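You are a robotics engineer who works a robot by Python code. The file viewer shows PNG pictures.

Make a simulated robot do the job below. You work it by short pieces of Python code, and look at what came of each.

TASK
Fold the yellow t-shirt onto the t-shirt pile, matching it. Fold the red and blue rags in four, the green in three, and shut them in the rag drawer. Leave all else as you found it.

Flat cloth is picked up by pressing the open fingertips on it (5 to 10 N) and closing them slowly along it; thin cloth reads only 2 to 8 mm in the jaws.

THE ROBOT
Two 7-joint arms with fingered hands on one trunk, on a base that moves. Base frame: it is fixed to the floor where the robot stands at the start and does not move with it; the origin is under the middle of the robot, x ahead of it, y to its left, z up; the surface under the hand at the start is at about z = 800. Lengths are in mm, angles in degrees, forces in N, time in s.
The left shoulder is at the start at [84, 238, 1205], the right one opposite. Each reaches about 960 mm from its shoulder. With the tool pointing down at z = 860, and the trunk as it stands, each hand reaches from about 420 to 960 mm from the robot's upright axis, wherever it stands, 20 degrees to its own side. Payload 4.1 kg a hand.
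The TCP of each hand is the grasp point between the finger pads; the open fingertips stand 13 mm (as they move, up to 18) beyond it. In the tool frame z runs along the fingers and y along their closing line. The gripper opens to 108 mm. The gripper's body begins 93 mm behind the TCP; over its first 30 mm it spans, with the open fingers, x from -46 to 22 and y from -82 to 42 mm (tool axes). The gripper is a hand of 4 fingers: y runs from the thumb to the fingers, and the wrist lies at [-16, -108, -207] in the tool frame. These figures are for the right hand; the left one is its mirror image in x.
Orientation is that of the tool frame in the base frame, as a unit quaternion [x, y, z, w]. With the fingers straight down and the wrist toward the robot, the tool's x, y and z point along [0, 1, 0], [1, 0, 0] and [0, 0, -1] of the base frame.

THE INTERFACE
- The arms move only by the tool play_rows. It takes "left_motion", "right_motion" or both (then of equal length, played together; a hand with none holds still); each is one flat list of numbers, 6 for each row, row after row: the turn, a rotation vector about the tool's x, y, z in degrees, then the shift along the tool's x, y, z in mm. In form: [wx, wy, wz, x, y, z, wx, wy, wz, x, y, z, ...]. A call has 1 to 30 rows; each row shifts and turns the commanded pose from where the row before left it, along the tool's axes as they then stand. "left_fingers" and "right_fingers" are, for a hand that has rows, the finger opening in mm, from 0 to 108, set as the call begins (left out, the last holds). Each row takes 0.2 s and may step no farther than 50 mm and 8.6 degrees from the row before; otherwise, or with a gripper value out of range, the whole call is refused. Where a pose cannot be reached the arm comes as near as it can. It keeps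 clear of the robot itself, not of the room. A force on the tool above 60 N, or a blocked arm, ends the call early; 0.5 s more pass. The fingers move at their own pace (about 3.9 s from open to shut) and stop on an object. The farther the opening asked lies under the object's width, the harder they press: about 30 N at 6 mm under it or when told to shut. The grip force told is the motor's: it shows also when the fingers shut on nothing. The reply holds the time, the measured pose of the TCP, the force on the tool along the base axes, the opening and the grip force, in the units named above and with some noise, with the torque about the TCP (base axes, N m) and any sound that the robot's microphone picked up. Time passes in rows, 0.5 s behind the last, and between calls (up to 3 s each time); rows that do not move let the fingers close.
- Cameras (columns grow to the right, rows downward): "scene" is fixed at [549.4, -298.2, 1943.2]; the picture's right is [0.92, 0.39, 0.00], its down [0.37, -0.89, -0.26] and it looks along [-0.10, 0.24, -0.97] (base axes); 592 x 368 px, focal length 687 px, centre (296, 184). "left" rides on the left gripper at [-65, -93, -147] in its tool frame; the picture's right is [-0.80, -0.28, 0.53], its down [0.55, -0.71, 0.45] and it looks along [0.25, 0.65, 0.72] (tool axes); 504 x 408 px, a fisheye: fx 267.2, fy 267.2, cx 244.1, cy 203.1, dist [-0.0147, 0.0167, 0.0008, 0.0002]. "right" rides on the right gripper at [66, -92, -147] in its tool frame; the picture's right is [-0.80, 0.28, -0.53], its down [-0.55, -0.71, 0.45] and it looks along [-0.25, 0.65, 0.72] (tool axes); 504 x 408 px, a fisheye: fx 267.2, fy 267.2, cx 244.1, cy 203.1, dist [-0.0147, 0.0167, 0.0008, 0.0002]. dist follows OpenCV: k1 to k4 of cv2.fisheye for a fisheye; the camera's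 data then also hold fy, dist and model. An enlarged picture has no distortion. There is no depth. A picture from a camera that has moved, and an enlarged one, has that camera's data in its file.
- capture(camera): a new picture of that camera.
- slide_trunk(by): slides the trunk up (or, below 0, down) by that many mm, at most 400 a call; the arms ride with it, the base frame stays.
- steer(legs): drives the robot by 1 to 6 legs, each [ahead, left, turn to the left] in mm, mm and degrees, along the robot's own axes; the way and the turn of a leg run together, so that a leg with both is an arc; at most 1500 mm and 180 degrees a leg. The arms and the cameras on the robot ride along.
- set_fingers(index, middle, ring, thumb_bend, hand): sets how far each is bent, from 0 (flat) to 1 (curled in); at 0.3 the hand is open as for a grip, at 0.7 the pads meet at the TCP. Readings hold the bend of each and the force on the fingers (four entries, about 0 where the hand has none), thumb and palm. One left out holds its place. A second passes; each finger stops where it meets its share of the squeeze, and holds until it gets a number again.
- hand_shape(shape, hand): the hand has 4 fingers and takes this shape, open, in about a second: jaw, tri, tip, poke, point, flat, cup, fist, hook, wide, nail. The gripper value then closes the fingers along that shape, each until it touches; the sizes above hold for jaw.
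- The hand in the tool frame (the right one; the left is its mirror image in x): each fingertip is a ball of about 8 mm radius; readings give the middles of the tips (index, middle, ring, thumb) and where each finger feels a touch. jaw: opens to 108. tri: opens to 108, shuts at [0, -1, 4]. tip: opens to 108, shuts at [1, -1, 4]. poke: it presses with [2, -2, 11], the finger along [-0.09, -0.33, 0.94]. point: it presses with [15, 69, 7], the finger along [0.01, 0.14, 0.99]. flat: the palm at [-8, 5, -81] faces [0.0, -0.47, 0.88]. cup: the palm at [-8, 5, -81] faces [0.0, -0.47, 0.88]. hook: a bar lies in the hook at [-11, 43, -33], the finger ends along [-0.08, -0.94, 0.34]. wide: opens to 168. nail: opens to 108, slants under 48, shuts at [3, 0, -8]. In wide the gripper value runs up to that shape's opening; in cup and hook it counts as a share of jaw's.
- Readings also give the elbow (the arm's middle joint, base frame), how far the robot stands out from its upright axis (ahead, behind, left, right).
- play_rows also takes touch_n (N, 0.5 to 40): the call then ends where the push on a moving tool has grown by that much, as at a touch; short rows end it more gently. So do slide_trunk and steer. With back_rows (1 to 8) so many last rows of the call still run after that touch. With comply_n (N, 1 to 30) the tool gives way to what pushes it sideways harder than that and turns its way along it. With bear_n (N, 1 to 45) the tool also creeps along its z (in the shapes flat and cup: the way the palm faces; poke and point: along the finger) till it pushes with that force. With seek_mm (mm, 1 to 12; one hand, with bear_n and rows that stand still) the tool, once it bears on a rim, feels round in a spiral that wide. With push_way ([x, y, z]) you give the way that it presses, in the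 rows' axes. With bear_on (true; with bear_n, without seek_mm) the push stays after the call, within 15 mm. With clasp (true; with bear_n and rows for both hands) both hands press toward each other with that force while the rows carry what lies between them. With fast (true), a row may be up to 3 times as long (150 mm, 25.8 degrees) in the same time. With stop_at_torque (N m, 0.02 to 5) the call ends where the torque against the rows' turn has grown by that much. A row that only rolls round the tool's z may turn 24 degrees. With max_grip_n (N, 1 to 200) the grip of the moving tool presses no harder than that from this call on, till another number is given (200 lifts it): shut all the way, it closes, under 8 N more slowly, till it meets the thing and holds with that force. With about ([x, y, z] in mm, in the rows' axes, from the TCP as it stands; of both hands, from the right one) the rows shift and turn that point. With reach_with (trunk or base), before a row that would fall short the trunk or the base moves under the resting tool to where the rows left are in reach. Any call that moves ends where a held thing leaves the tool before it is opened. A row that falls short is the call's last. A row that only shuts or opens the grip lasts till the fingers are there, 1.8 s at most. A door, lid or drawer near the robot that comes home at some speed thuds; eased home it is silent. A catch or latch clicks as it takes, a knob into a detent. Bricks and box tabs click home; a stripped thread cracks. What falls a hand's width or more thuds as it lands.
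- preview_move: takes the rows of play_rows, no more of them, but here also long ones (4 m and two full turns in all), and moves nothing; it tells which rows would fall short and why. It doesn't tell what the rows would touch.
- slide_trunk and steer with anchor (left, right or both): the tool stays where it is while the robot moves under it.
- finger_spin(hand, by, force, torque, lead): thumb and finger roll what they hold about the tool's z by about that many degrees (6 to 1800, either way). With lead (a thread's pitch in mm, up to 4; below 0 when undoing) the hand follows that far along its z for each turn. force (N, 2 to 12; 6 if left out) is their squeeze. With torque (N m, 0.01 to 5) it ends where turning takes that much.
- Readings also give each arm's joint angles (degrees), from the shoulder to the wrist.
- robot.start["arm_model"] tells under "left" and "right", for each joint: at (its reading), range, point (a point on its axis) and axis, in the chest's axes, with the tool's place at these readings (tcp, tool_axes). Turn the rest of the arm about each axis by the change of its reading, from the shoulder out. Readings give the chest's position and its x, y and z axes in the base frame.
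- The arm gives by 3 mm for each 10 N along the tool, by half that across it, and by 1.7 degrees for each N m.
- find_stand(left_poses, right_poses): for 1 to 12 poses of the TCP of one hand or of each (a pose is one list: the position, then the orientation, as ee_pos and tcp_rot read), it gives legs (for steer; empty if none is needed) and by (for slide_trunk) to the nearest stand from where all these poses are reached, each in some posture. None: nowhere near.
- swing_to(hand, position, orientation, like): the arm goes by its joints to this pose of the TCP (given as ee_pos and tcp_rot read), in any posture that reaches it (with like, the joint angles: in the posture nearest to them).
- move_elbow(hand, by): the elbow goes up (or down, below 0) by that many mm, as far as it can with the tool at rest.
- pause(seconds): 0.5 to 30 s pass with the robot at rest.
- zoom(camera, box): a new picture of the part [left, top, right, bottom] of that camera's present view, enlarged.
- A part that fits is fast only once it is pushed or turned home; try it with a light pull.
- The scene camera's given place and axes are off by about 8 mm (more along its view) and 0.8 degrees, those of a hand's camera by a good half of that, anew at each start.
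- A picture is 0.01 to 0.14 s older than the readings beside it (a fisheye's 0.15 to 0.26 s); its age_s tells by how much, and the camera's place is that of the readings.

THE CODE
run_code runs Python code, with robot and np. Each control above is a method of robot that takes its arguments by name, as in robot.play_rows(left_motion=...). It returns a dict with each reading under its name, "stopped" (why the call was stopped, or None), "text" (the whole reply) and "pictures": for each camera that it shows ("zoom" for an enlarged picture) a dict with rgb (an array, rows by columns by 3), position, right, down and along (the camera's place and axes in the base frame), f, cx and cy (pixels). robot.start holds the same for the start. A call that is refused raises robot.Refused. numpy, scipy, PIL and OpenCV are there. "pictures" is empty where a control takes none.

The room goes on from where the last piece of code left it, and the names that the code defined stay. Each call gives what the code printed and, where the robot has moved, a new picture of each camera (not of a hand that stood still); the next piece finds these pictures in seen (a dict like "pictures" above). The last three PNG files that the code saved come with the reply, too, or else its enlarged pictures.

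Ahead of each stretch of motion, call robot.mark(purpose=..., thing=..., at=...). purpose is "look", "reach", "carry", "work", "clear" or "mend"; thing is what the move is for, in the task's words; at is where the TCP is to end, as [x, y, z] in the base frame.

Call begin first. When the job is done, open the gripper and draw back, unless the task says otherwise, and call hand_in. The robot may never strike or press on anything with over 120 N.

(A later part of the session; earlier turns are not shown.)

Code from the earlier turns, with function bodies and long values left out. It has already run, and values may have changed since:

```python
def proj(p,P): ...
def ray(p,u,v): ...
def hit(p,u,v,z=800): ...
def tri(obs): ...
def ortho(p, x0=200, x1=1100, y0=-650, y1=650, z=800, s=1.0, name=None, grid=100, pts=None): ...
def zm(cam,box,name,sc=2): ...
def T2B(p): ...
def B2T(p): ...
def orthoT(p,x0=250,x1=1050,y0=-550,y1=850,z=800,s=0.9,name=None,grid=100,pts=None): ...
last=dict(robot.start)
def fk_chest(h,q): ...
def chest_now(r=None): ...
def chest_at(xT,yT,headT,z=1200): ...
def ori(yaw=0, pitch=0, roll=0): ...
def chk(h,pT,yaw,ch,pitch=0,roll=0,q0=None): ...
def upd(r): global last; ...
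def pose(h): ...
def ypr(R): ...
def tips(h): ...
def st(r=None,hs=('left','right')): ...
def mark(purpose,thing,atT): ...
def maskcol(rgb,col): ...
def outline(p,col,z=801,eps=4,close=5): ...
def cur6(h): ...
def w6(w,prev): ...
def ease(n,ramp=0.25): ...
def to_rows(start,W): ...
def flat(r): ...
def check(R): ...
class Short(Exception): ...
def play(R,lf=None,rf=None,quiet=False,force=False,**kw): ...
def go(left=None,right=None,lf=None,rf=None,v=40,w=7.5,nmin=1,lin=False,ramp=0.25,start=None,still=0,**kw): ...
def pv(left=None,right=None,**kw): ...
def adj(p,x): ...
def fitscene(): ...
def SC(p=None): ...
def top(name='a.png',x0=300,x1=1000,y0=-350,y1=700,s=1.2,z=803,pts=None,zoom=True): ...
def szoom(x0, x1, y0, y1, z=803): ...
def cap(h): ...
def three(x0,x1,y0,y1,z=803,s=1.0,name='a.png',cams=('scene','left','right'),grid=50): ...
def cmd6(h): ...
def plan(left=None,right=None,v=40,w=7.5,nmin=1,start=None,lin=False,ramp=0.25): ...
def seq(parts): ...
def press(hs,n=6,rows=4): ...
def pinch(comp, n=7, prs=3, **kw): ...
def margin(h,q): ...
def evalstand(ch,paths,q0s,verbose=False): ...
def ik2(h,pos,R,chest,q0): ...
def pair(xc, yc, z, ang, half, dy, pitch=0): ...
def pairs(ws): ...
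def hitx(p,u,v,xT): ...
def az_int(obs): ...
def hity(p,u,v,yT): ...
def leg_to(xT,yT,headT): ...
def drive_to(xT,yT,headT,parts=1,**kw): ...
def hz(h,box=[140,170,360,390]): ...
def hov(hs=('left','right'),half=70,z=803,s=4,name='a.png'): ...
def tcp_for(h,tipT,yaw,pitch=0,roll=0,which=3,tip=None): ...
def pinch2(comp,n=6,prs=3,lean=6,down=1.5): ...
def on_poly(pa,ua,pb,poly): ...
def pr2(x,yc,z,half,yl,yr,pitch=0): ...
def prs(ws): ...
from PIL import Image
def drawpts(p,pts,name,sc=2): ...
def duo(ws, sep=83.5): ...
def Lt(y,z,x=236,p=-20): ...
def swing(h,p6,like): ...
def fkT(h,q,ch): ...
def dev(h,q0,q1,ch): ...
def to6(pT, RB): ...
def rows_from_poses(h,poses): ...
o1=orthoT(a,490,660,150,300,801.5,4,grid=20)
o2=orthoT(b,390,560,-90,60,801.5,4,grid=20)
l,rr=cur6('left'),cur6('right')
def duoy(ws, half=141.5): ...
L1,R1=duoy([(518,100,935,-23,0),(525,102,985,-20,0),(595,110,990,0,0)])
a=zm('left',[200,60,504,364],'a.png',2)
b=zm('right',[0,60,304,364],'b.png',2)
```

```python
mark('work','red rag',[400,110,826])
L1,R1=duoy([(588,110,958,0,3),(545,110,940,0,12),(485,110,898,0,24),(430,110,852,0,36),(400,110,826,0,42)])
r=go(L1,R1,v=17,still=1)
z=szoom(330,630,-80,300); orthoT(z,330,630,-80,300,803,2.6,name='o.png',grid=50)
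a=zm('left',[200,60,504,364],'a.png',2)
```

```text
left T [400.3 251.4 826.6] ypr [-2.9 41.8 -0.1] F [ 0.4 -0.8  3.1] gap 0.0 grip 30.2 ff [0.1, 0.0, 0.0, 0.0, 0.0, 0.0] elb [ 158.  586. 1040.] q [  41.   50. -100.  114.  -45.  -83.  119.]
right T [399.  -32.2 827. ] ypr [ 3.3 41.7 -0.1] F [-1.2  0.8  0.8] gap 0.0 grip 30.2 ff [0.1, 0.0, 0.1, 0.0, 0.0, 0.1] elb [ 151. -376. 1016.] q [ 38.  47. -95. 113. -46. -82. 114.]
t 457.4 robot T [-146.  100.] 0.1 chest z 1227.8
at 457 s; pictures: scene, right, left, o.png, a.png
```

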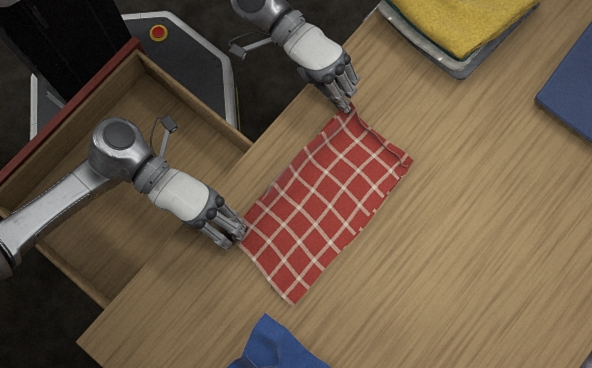

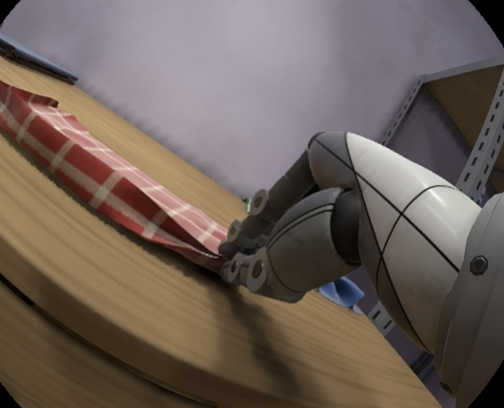

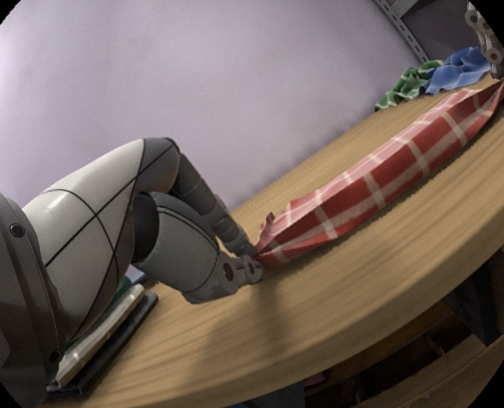

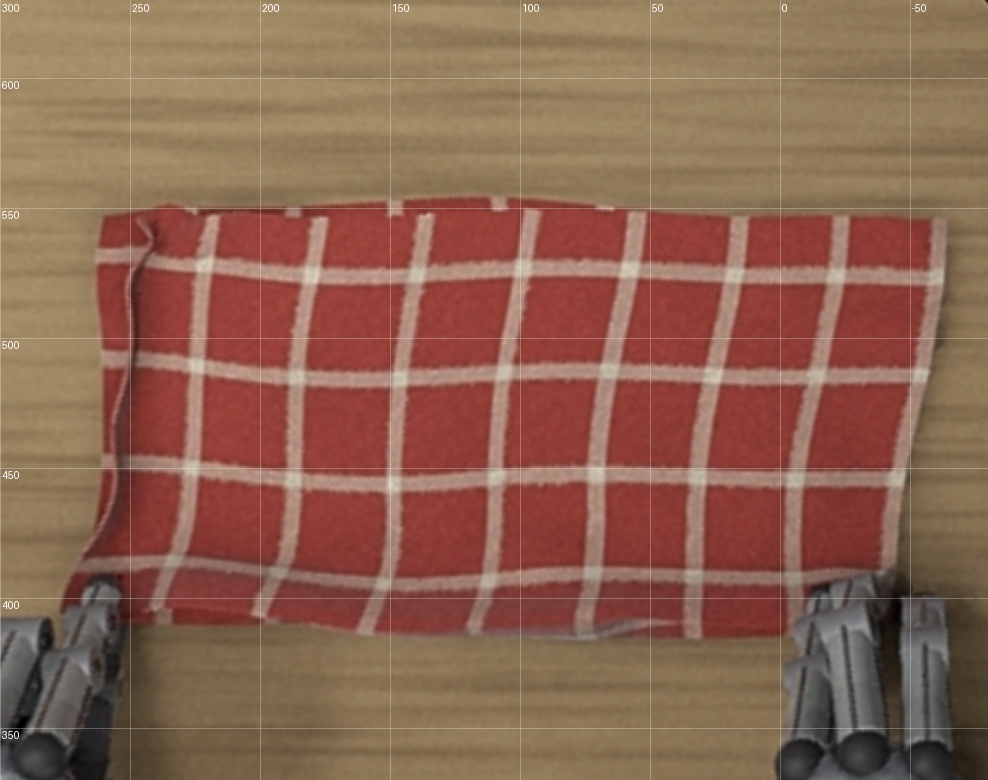

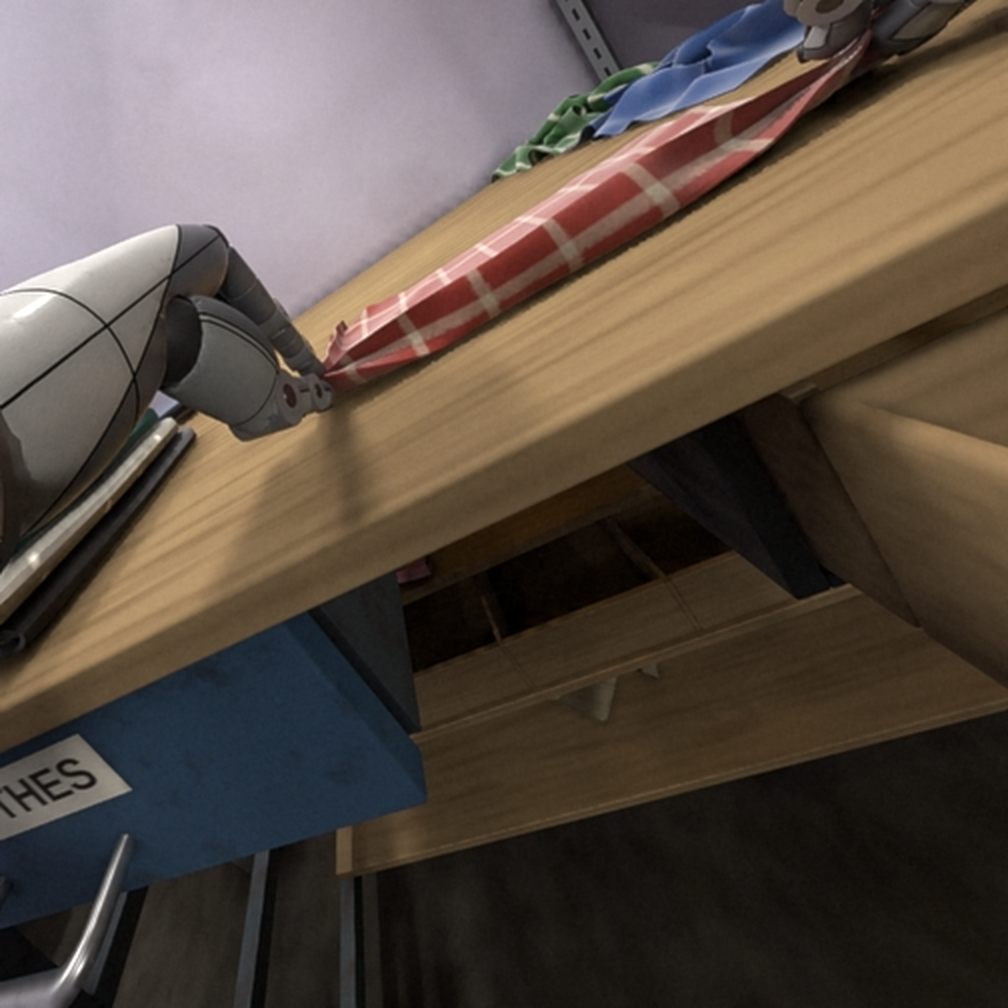

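```python
mark('clear','red rag',[350,110,880])
L1,R1=duoy([(397,110,825,0,43)])
r=go(L1,R1,lf=22,rf=22,nmin=2,still=2,quiet=True)
r=go([[365,254,832,-5,42,0],[365,260,880,-25,20,0],[440,255,900,-60,5,0]],[[365,-34,832,5,42,0],[350,-45,880,25,20,0],[350,-50,895,60,5,0]],v=26,lf=56,rf=56)
z=szoom(330,630,-80,300); orthoT(z,330,630,-80,300,803,2.6,name='o.png',grid=50)
a=zm('left',[200,60,504,364],'a.png',2)
b=zm('right',[0,60,304,364],'b.png',2)
```

```text
left T [440.9 255.  900.4] ypr [-59.8   4.8   0.4] F [ 2.  -0.2 -1. ] gap 58.0 grip 0.0 ff [0.0, 0.0, 0.0, 0.0, 0.1, 0.0] elb [ 226.  589. 1303.] q [  88.   64. -124.  111.    4.   -2.   82.]
right T [349.7 -50.  895.1] ypr [59.7  4.9 -0.1] F [1.6 1.1 1.2] gap 57.2 grip 0.0 ff [0.1, 0.0, 0.1, 0.0, 0.0, 0.1] elb [ 191. -430. 1278.] q [  80.   70. -119.  128.    6.  -17.   73.]
t 462.4 robot T [-146.  100.] 0.1 chest z 1228.5
at 462 s; pictures: scene, right, left, o.png, a.png, b.png
```

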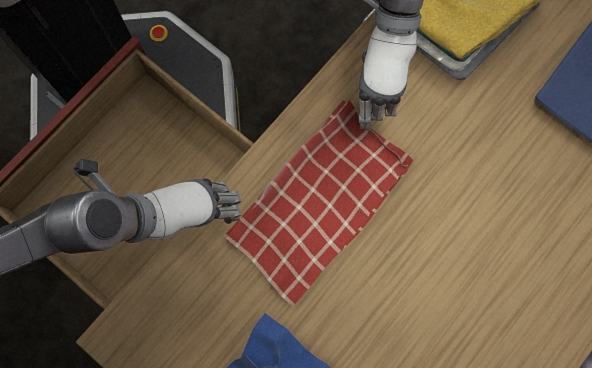

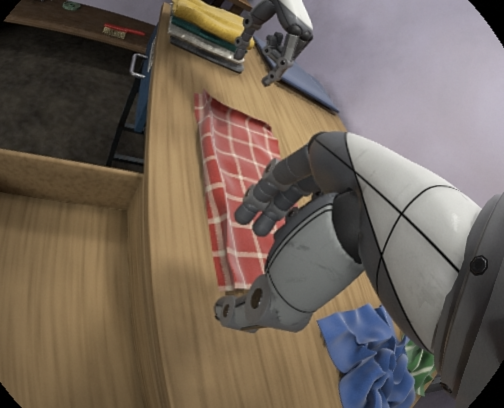

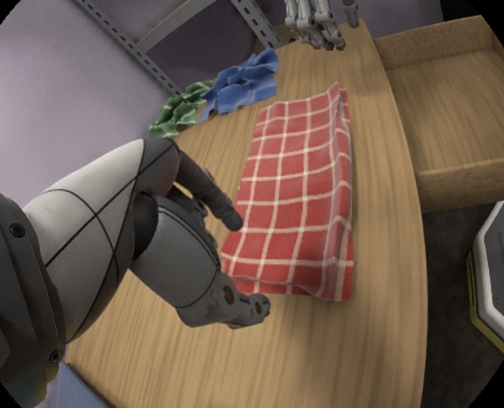

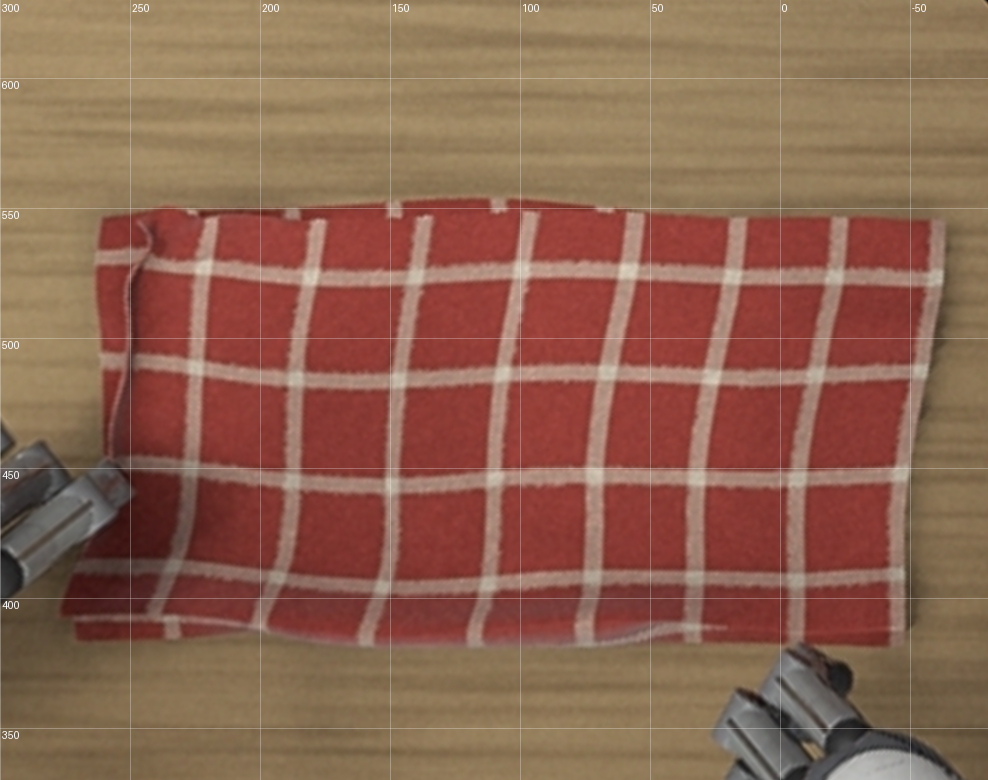

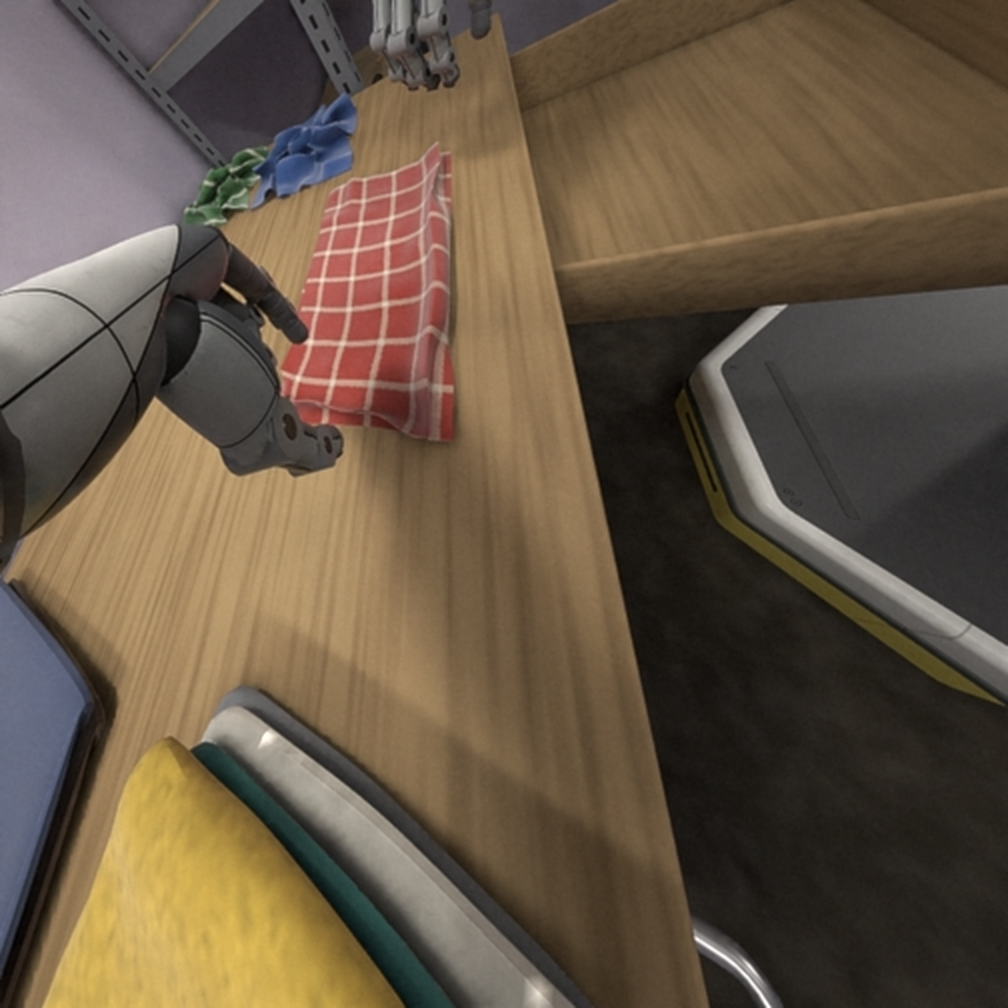

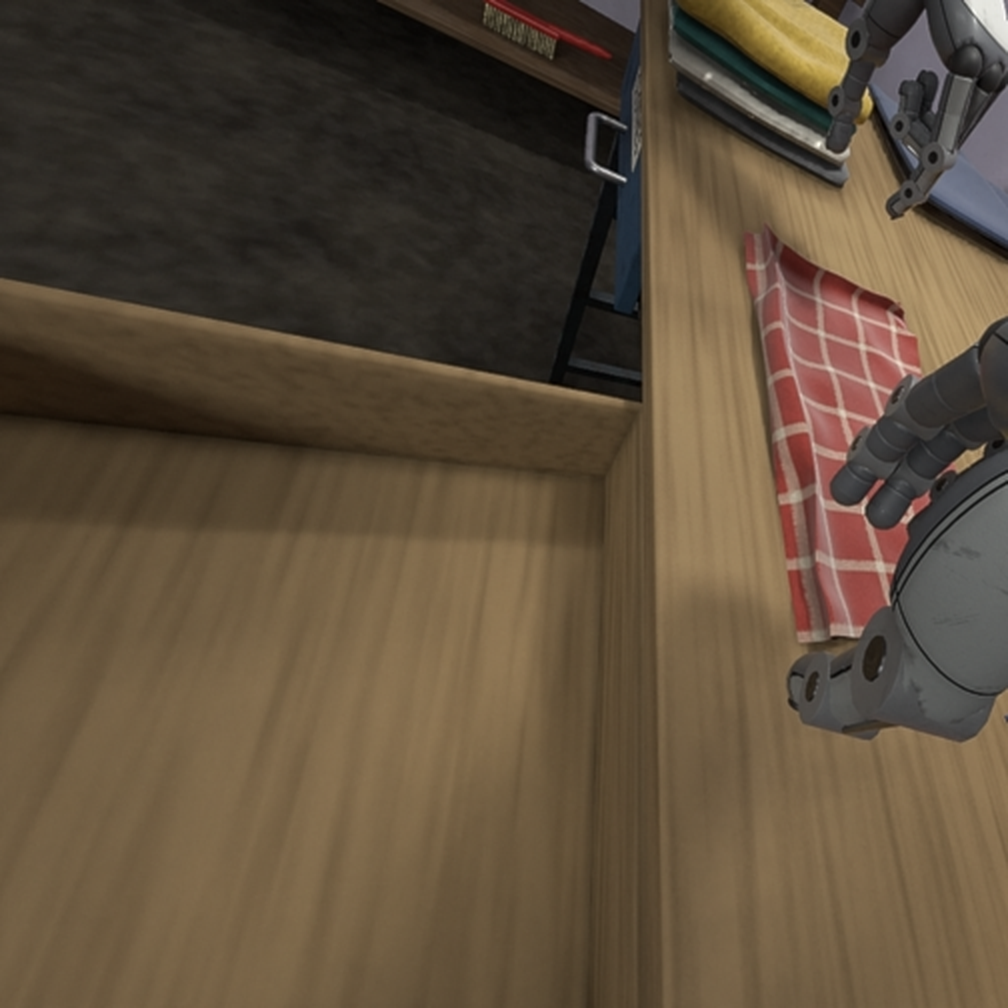

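```python
mark('reach','red rag',[408,111,850])
r=go([[510,160,885,-82,1,0],[528,102,850,-91,0.7,0]],[[385,60,885,82,1,0],[408,111,855,89,0.7,0]],v=30)
hov()
```

```text
left T [527.1 100.8 850.5] ypr [-91.    1.1  -0.3] F [1.2 1.4 0.5] gap 58.0 grip 0.0 ff [0.0, 0.1, 0.1, 0.0, 0.0, 0.0] elb [ 326.  390. 1252.] q [  91.   29. -129.   68.    7.   33.   76.]
right T [408.  112.2 855.2] ypr [89.1  0.6  0.3] F [2.7 1.7 1. ] gap 57.2 grip 0.0 ff [0.1, 0.1, 0.0, 0.0, 0.1, 0.1] elb [ 317. -224. 1298.] q [  96.   36. -130.  101.   20.    7.   64.]
t 464.4 robot T [-146.  100.] 0.1 chest z 1227.7
at 464 s; pictures: scene, right, left, a.png
```

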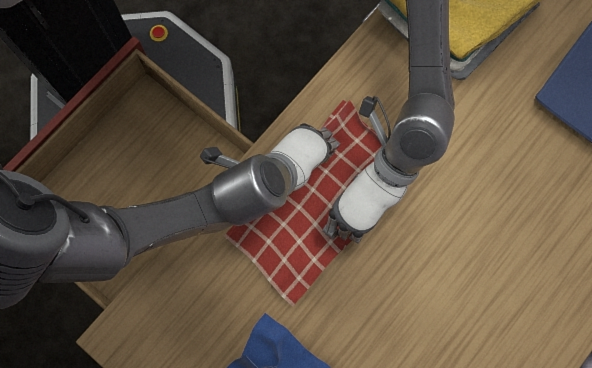

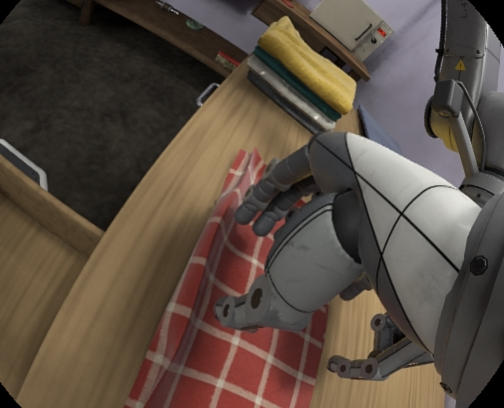

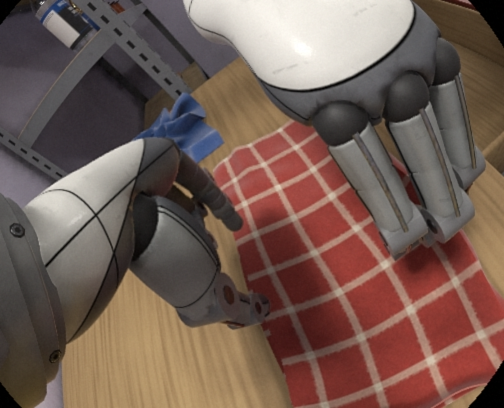

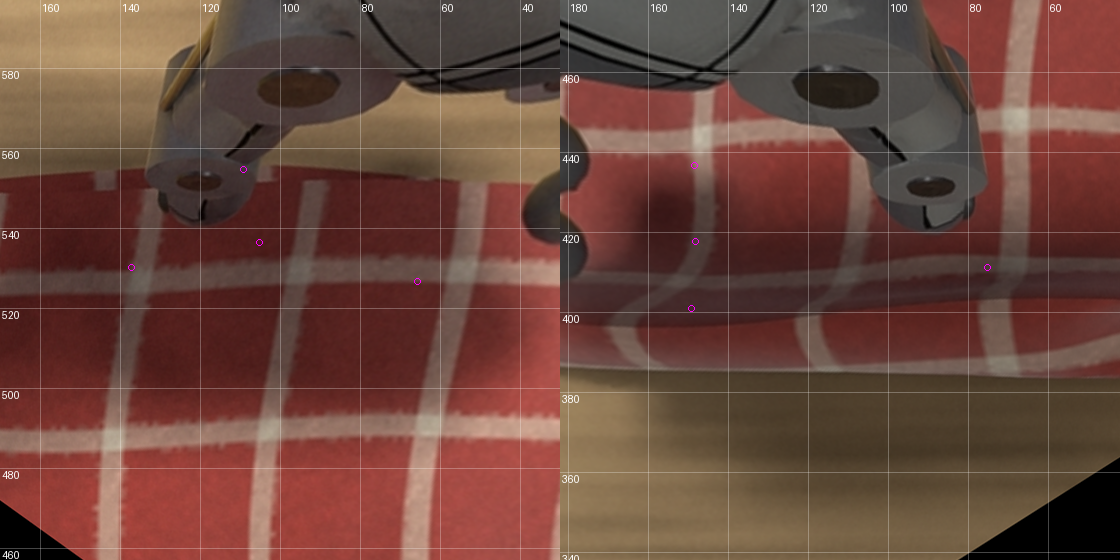

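```python
mark('work','red rag',[409,106.5,815])
r=go([[528,98.5,815.5,-91,0.7,0]],[[409,106.5,815.5,89,0.7,0]],v=14,quiet=True)
r=pinch({'left':0,'right':0},n=7.5)
l,rr=cur6('left'),cur6('right')
r=go([[l[0]-0.5,l[1],865,-92,0,0]],[[rr[0]+0.5,rr[1],865,88,0,0]],v=12)
if min(last['left_grip_force'],last['right_grip_force'])>15:
    r=go([[527,100,935,-92,0,0],[520,102,995,-90,0,0]],[[409,105,935,88,0,0],[402,102,995,90,0,0]],v=24,still=3)
a=zm('right',[70,140,340,408],'a.png',2)
b=zm('left',[200,150,500,408],'b.png',2)
```

```text
left T [528.6  99.6 815.1] ypr [-90.9   0.4   0.4] F [-0.8  2.1  7.5] gap 0.0 grip 30.1 ff [0.0, 0.0, 0.0, 0.0, 0.1, 0.0] elb [ 326.  381. 1222.] q [  87.   27. -129.   64.    7.   33.   75.]
right T [410.3 105.9 814.9] ypr [89.1  0.7 -0.3] F [ 3.5 -1.   7.4] gap 0.0 grip 29.5 ff [0.0, 0.1, 0.1, 0.0, 0.0, 0.0] elb [ 319. -229. 1258.] q [  90.   35. -128.   97.   19.    7.   61.]
t 472.6 robot T [-146.  100.] 0.1 chest z 1227.7
left tips [[527.0, 97.0, 811.0], [537.0, 103.0, 878.0], [556.0, 103.0, 886.0], [529.0, 114.0, 812.0]]
right tips [[401.0, 107.0, 811.0], [419.0, 109.0, 811.0], [439.0, 109.0, 814.0], [410.0, 93.0, 811.0]]
left T [528.3  99.8 864.5] ypr [-91.9   0.   -0.1] F [ 1.4  1.5 -0.6] gap 0.0 grip 30.1 ff [0.1, 0.1, 0.0, 0.0, 0.0, 0.1] elb [ 327.  385. 1265.] q [  93.   29. -130.   68.    6.   34.   78.]
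right T [410.4 105.6 865.3] ypr [88.1  0.5  0.1] F [2.5 0.  0.2] gap 0.0 grip 29.6 ff [0.0, 0.0, 0.0, 0.0, 0.1, 0.0] elb [ 313. -229. 1308.] q [  97.   37. -130.  102.   20.    7.   64.]
t 474.3 robot T [-146.  100.] 0.1 chest z 1227.6
left T [520.4 102.  995.7] ypr [-90.1   0.1  -0.1] F [ 0.2 -0.9  0.1] gap 0.0 grip 30.0 ff [0.1, 0.0, 0.0, 0.0, 0.0, 0.1] elb [ 305.  403. 1368.] q [ 107.   37. -131.   79.    4.   37.   87.]
right T [401.6 103.4 995. ] ypr [89.6 -0.3  0.2] F [2.4 0.6 2.9] gap 0.0 grip 30.1 ff [0.0, 0.0, 0.0, 0.0, 0.0, 0.0] elb [ 276. -217. 1433.] q [ 117.   41. -137.  110.   23.   15.   71.]
t 476.8 robot T [-146.  100.] 0.1 chest z 1227.6
at 477 s; pictures: scene, right, left, a.png, b.png
```

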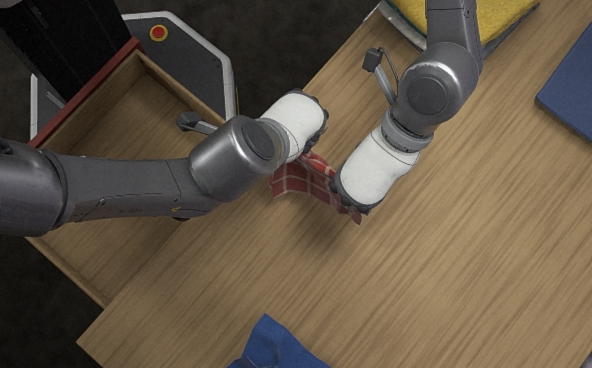

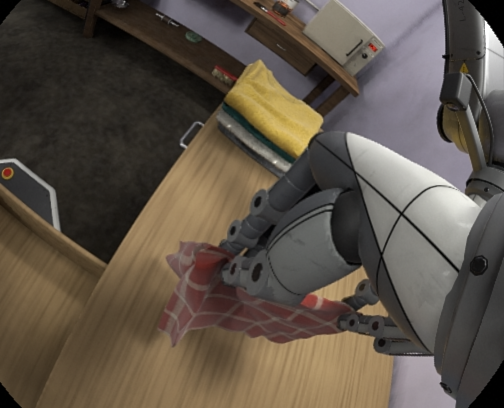

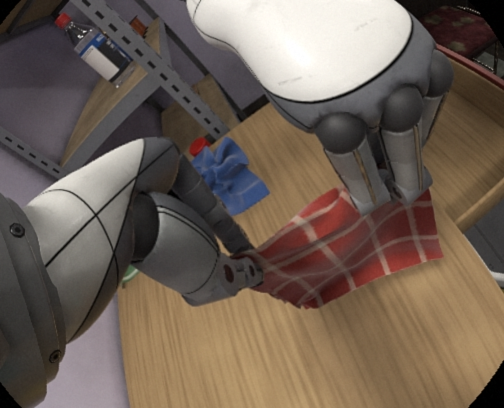

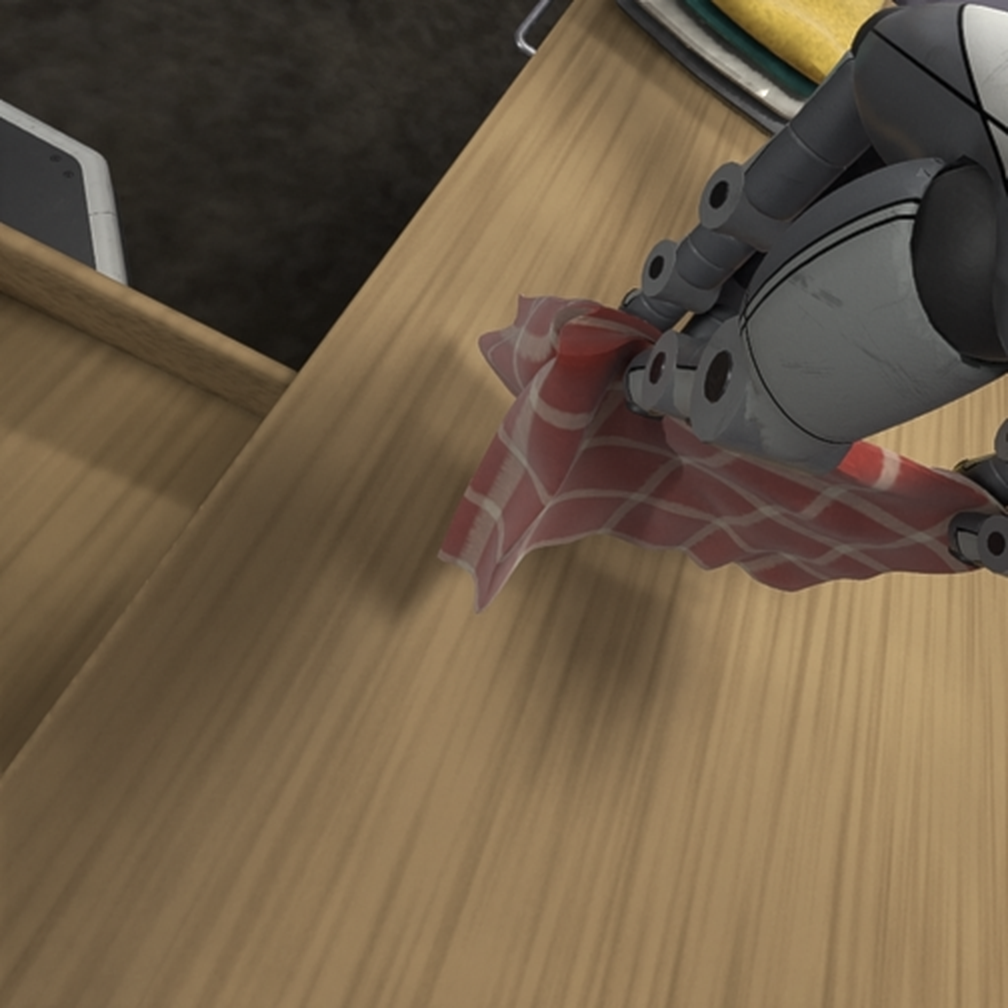

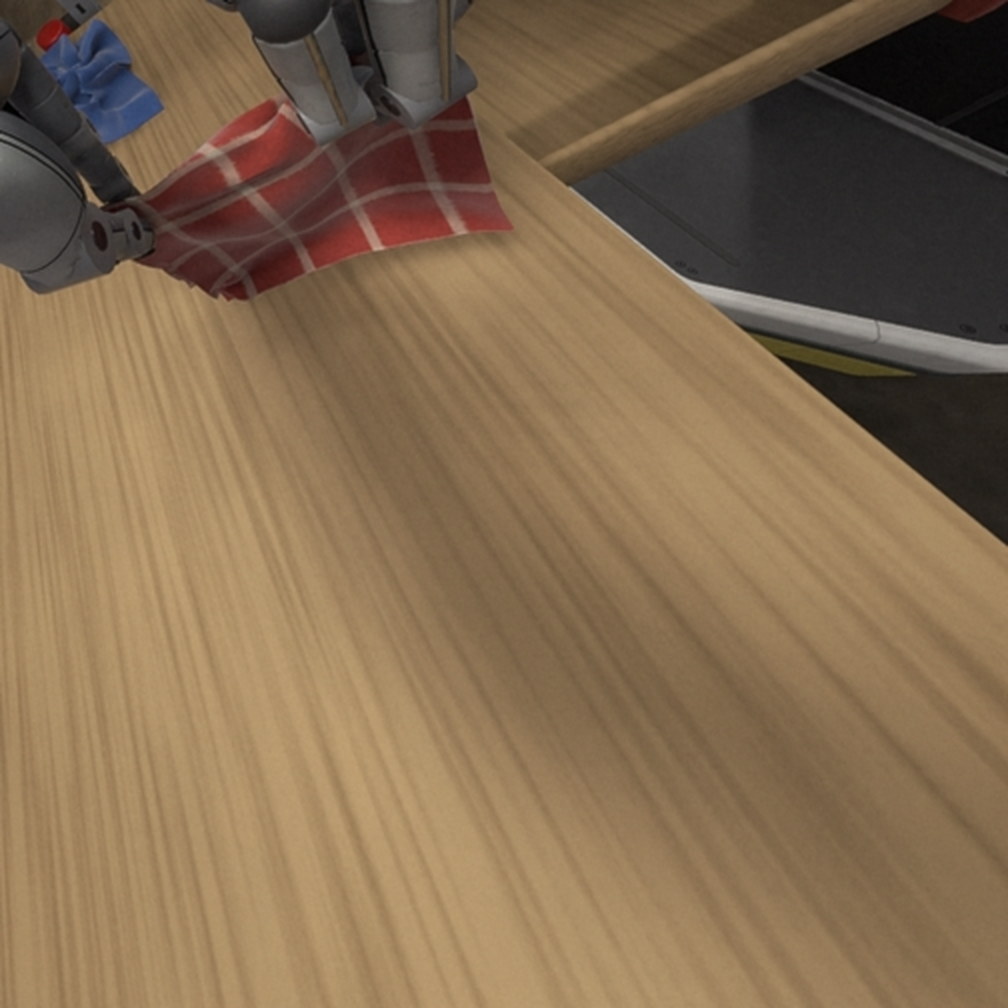

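```python
def duo2(ws,sep=118.5):
    # (far x,y,z,lean left,lean right); lean>0: wrists lead toward +y ; left hand far, right hand near
    return [[x,y,z,-90,pl,0] for x,y,z,pl,pr in ws],[[x-sep,y,z,90,-pr,0] for x,y,z,pl,pr in ws]
mark('carry','red rag',[127,-118,704])
r=drive_to(-228,-70,0); st(r)
L1,R1=duo2([(300,-150,975,0,0),(248,-205,900,0,0),(246,-208,812,0,0)])
L2,R2=duo2([(246,-195,798,3,4),(246,-160,785,10,14)])
R=seq([dict(left=L1,right=R1,v=30),dict(left=L2,right=R2,v=12)])
print(len(R['left']),check(R)[0])
r=play(R)
a=zm('right',[70,140,340,408],'a.png',2)
b=zm('left',[200,150,500,408],'b.png',2)
```

```text
leg [-8.220e+01 -1.696e+02 -1.000e-01]
left T [439.7 -71.7 995.8] ypr [-90.4   0.1   0. ] F [-1.2  0.7  0.8] gap 0.0 grip 30.1 ff [0.1, 0.0, 0.1, 0.0, 0.0, 0.0] elb [ 225.  231. 1368.] q [ 107.   37. -131.   79.    4.   37.   87.]
right T [321.2 -70.2 994.9] ypr [89.4 -0.4  0.2] F [3.  2.3 2.6] gap 0.0 grip 29.4 ff [0.0, 0.1, 0.0, 0.0, 0.0, 0.1] elb [ 193. -388. 1433.] q [ 117.   41. -137.  110.   23.   16.   71.]
t 479.5 robot T [-227.  -72.] -0.2 chest z 1227.7
23 []
left T [ 245.9 -159.   785.4] ypr [-90.   10.1   0.1] F [0.5 0.2 1.4] gap 0.0 grip 30.2 ff [0.0, 0.0, 0.0, 0.1, 0.0, 0.0] elb [ 227.  264. 1157.] q [  75.   33. -115.   99.  -11.   -2.   80.]
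right T [ 127.3 -160.4  785.1] ypr [ 89.9 -14.4   0.1] F [1.7 1.  2.4] gap 0.0 grip 30.3 ff [0.1, 0.0, 0.0, 0.1, 0.0, 0.0] elb [ 223. -443. 1250.] q [  88.   40. -138.  131.    9.  -28.   64.]
t 484.9 robot T [-227.  -71.] -0.2 chest z 1226.5
at 485 s; pictures: scene, right, left, a.png, b.png
```

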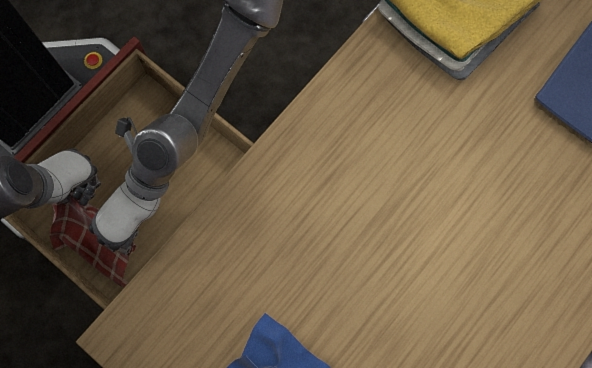

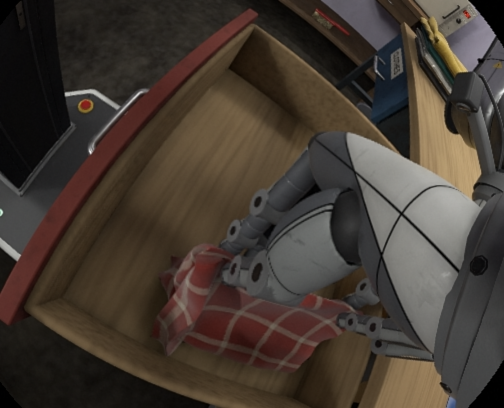

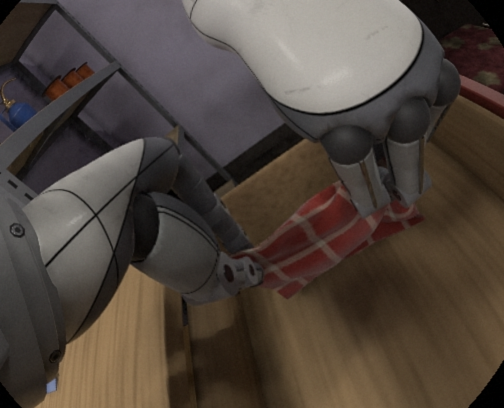

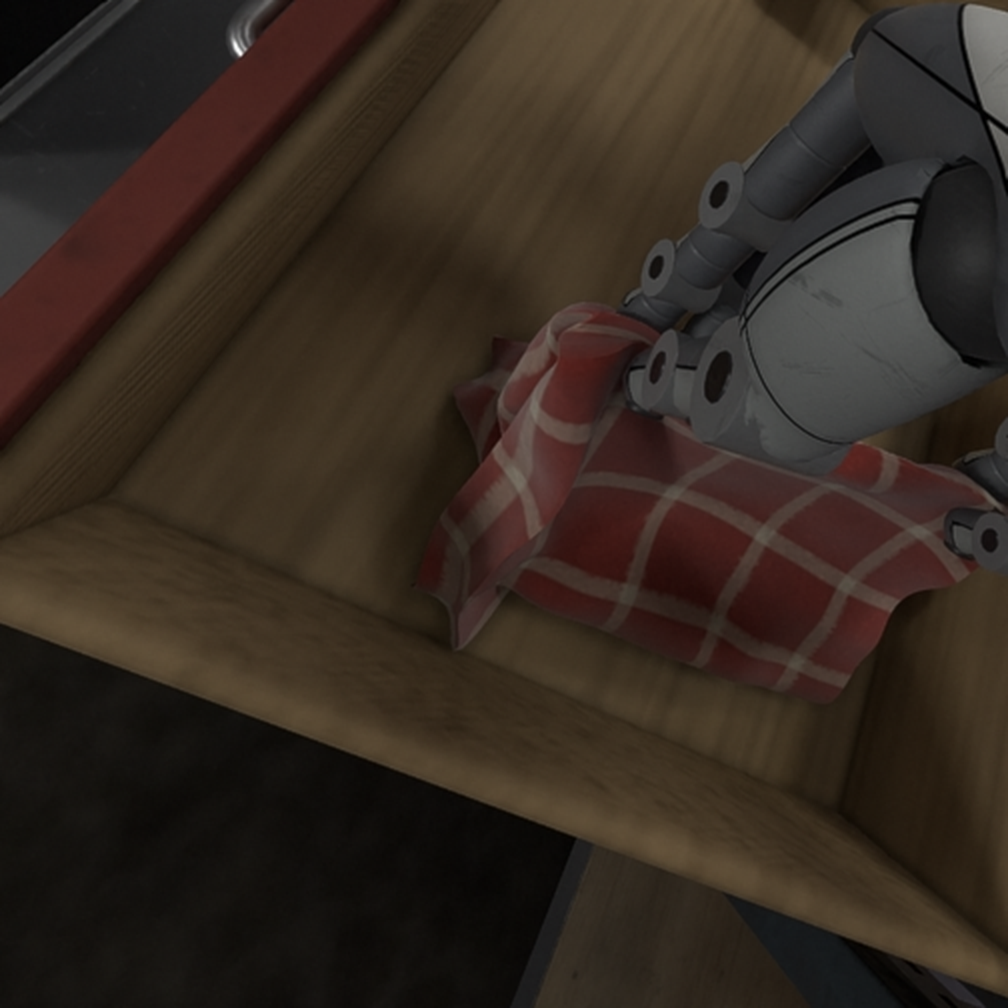

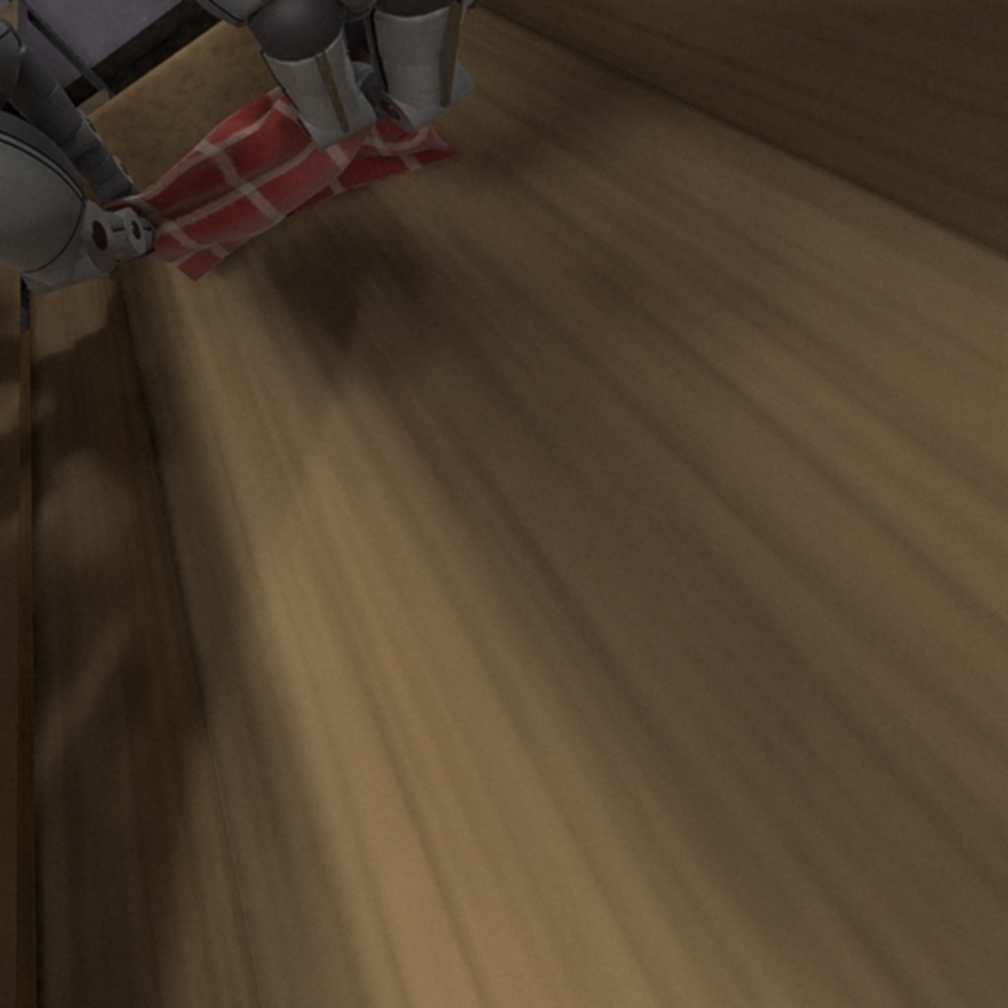

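```python
mark('carry','red rag',[127,-120,790])
L1,R1=duo2([(246,-122,790,12,18)])
r=go(L1,R1,v=12,still=1)
a=zm('right',[110,200,340,408],'a.png',2)
b=zm('left',[230,160,450,320],'b.png',2)
```

```text
left T [ 245.5 -122.7  789.8] ypr [-90.   12.2  -0.2] F [-1.4  0.4  0.6] gap 0.0 grip 30.1 ff [0.0, 0.0, 0.0, 0.1, 0.0, 0.0] elb [ 210.  308. 1150.] q [  71.   39. -112.  101.  -13.    1.   77.]
right T [ 127.4 -121.4  790.2] ypr [ 89.8 -17.9   0. ] F [1.4 0.7 3. ] gap 0.0 grip 29.9 ff [0.0, 0.1, 0.0, 0.0, 0.0, 0.0] elb [ 241. -379. 1262.] q [  92.   31. -136.  130.   17.  -31.   66.]
t 486.7 robot T [-227.  -71.] -0.2 chest z 1226.5
at 487 s; pictures: scene, right, left, a.png, b.png
```

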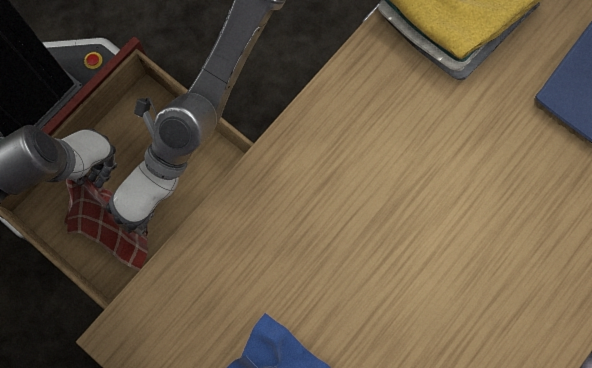

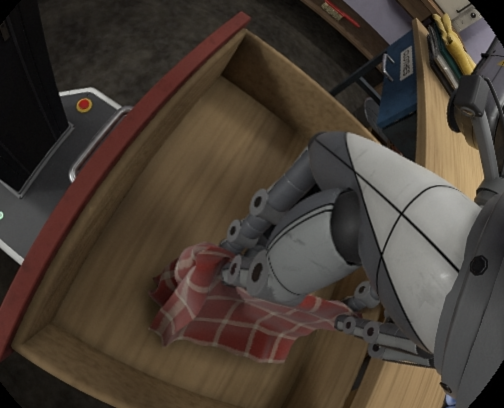

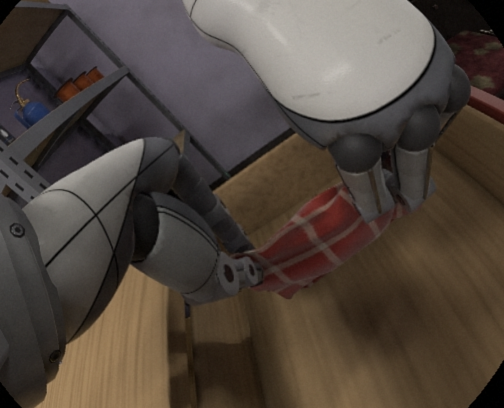

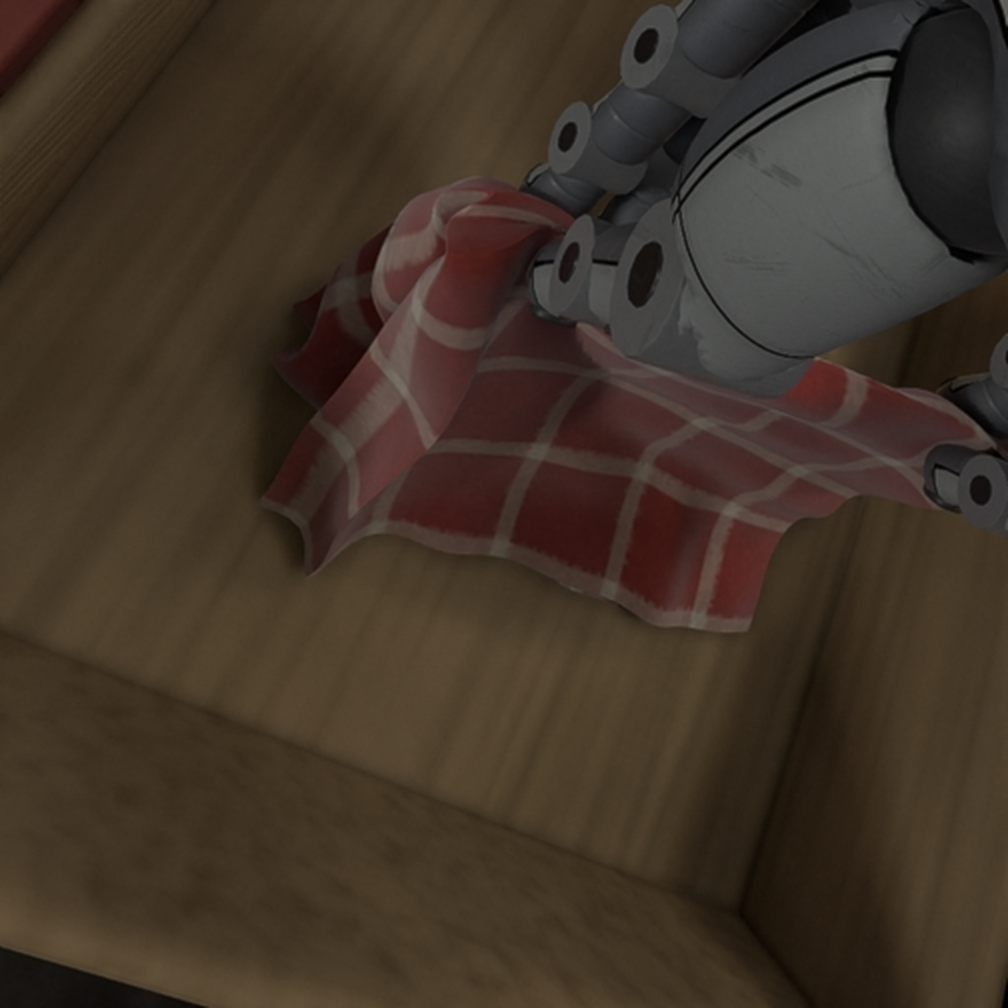

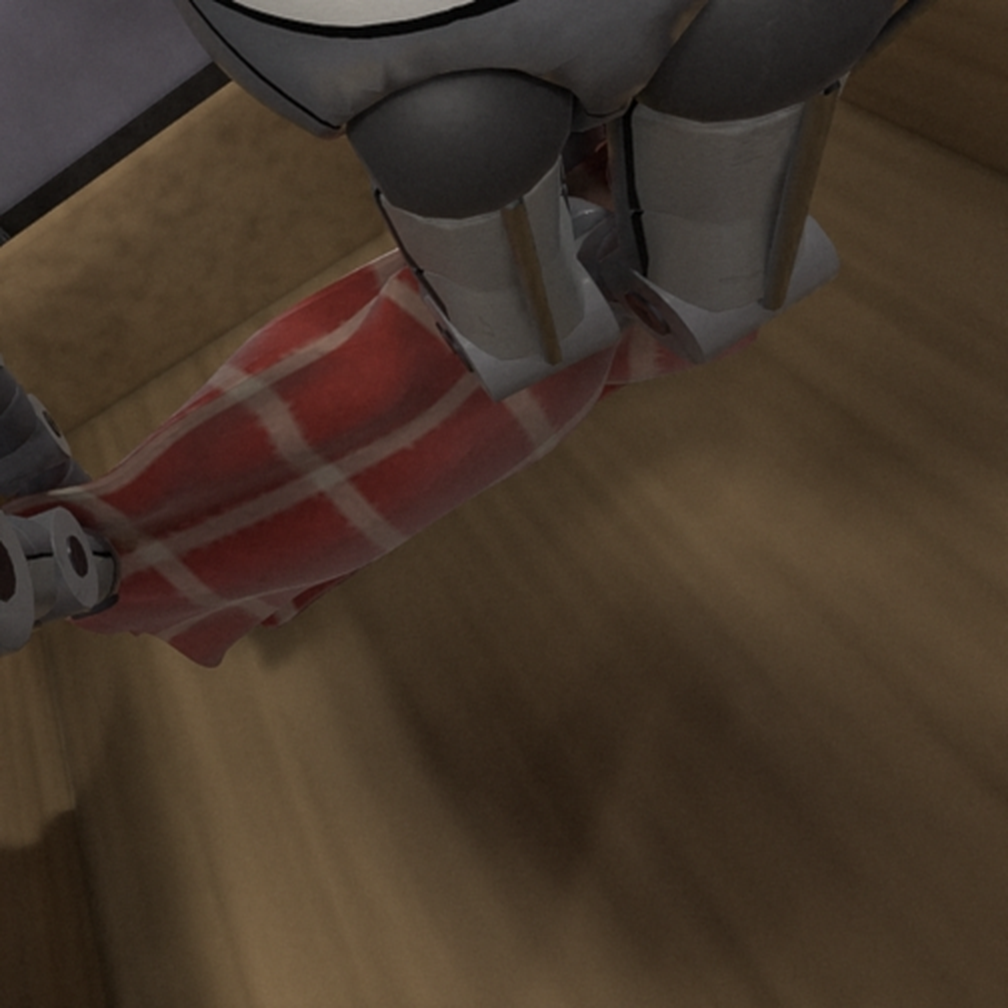

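```python
for n,p,uv in [('low near 1',a,(275,360)),('low near 2',a,(295,305)),('low near 3',a,(385,230)),('up near',a,(263,500)),('up far',a,(750,630)),('up mid',a,(500,552)),('low far',b,(215,665)),('low far2',b,(280,622)),('low near L',b,(755,342)),('low mid L',b,(610,388))]:
    print(n,B2T(hit(p,uv[0]/2,uv[1]/2,680)).round(),B2T(hit(p,uv[0]/2,uv[1]/2,695)).round())
s2=SC(zm('scene',[50,165,165,280],'c.png',2))
```

```text
low near 1 [  96. -181.  680.] [  94. -180.  695.]
low near 2 [  93. -165.  680.] [  91. -165.  695.]
low near 3 [ 105. -133.  680.] [ 102. -135.  695.]
up near [ 114. -214.  680.] [ 111. -211.  695.]
up far [ 285. -189.  680.] [ 273. -187.  695.]
up mid [ 187. -200.  680.] [ 180. -198.  695.]
low far [ 261. -140.  680.] [ 256. -131.  695.]
low far2 [ 238. -142.  680.] [ 234. -133.  695.]
low near L [  95. -148.  680.] [ 100. -139.  695.]
low mid L [ 128. -157.  680.] [ 131. -147.  695.]
at 487 s; pictures: c.png
```

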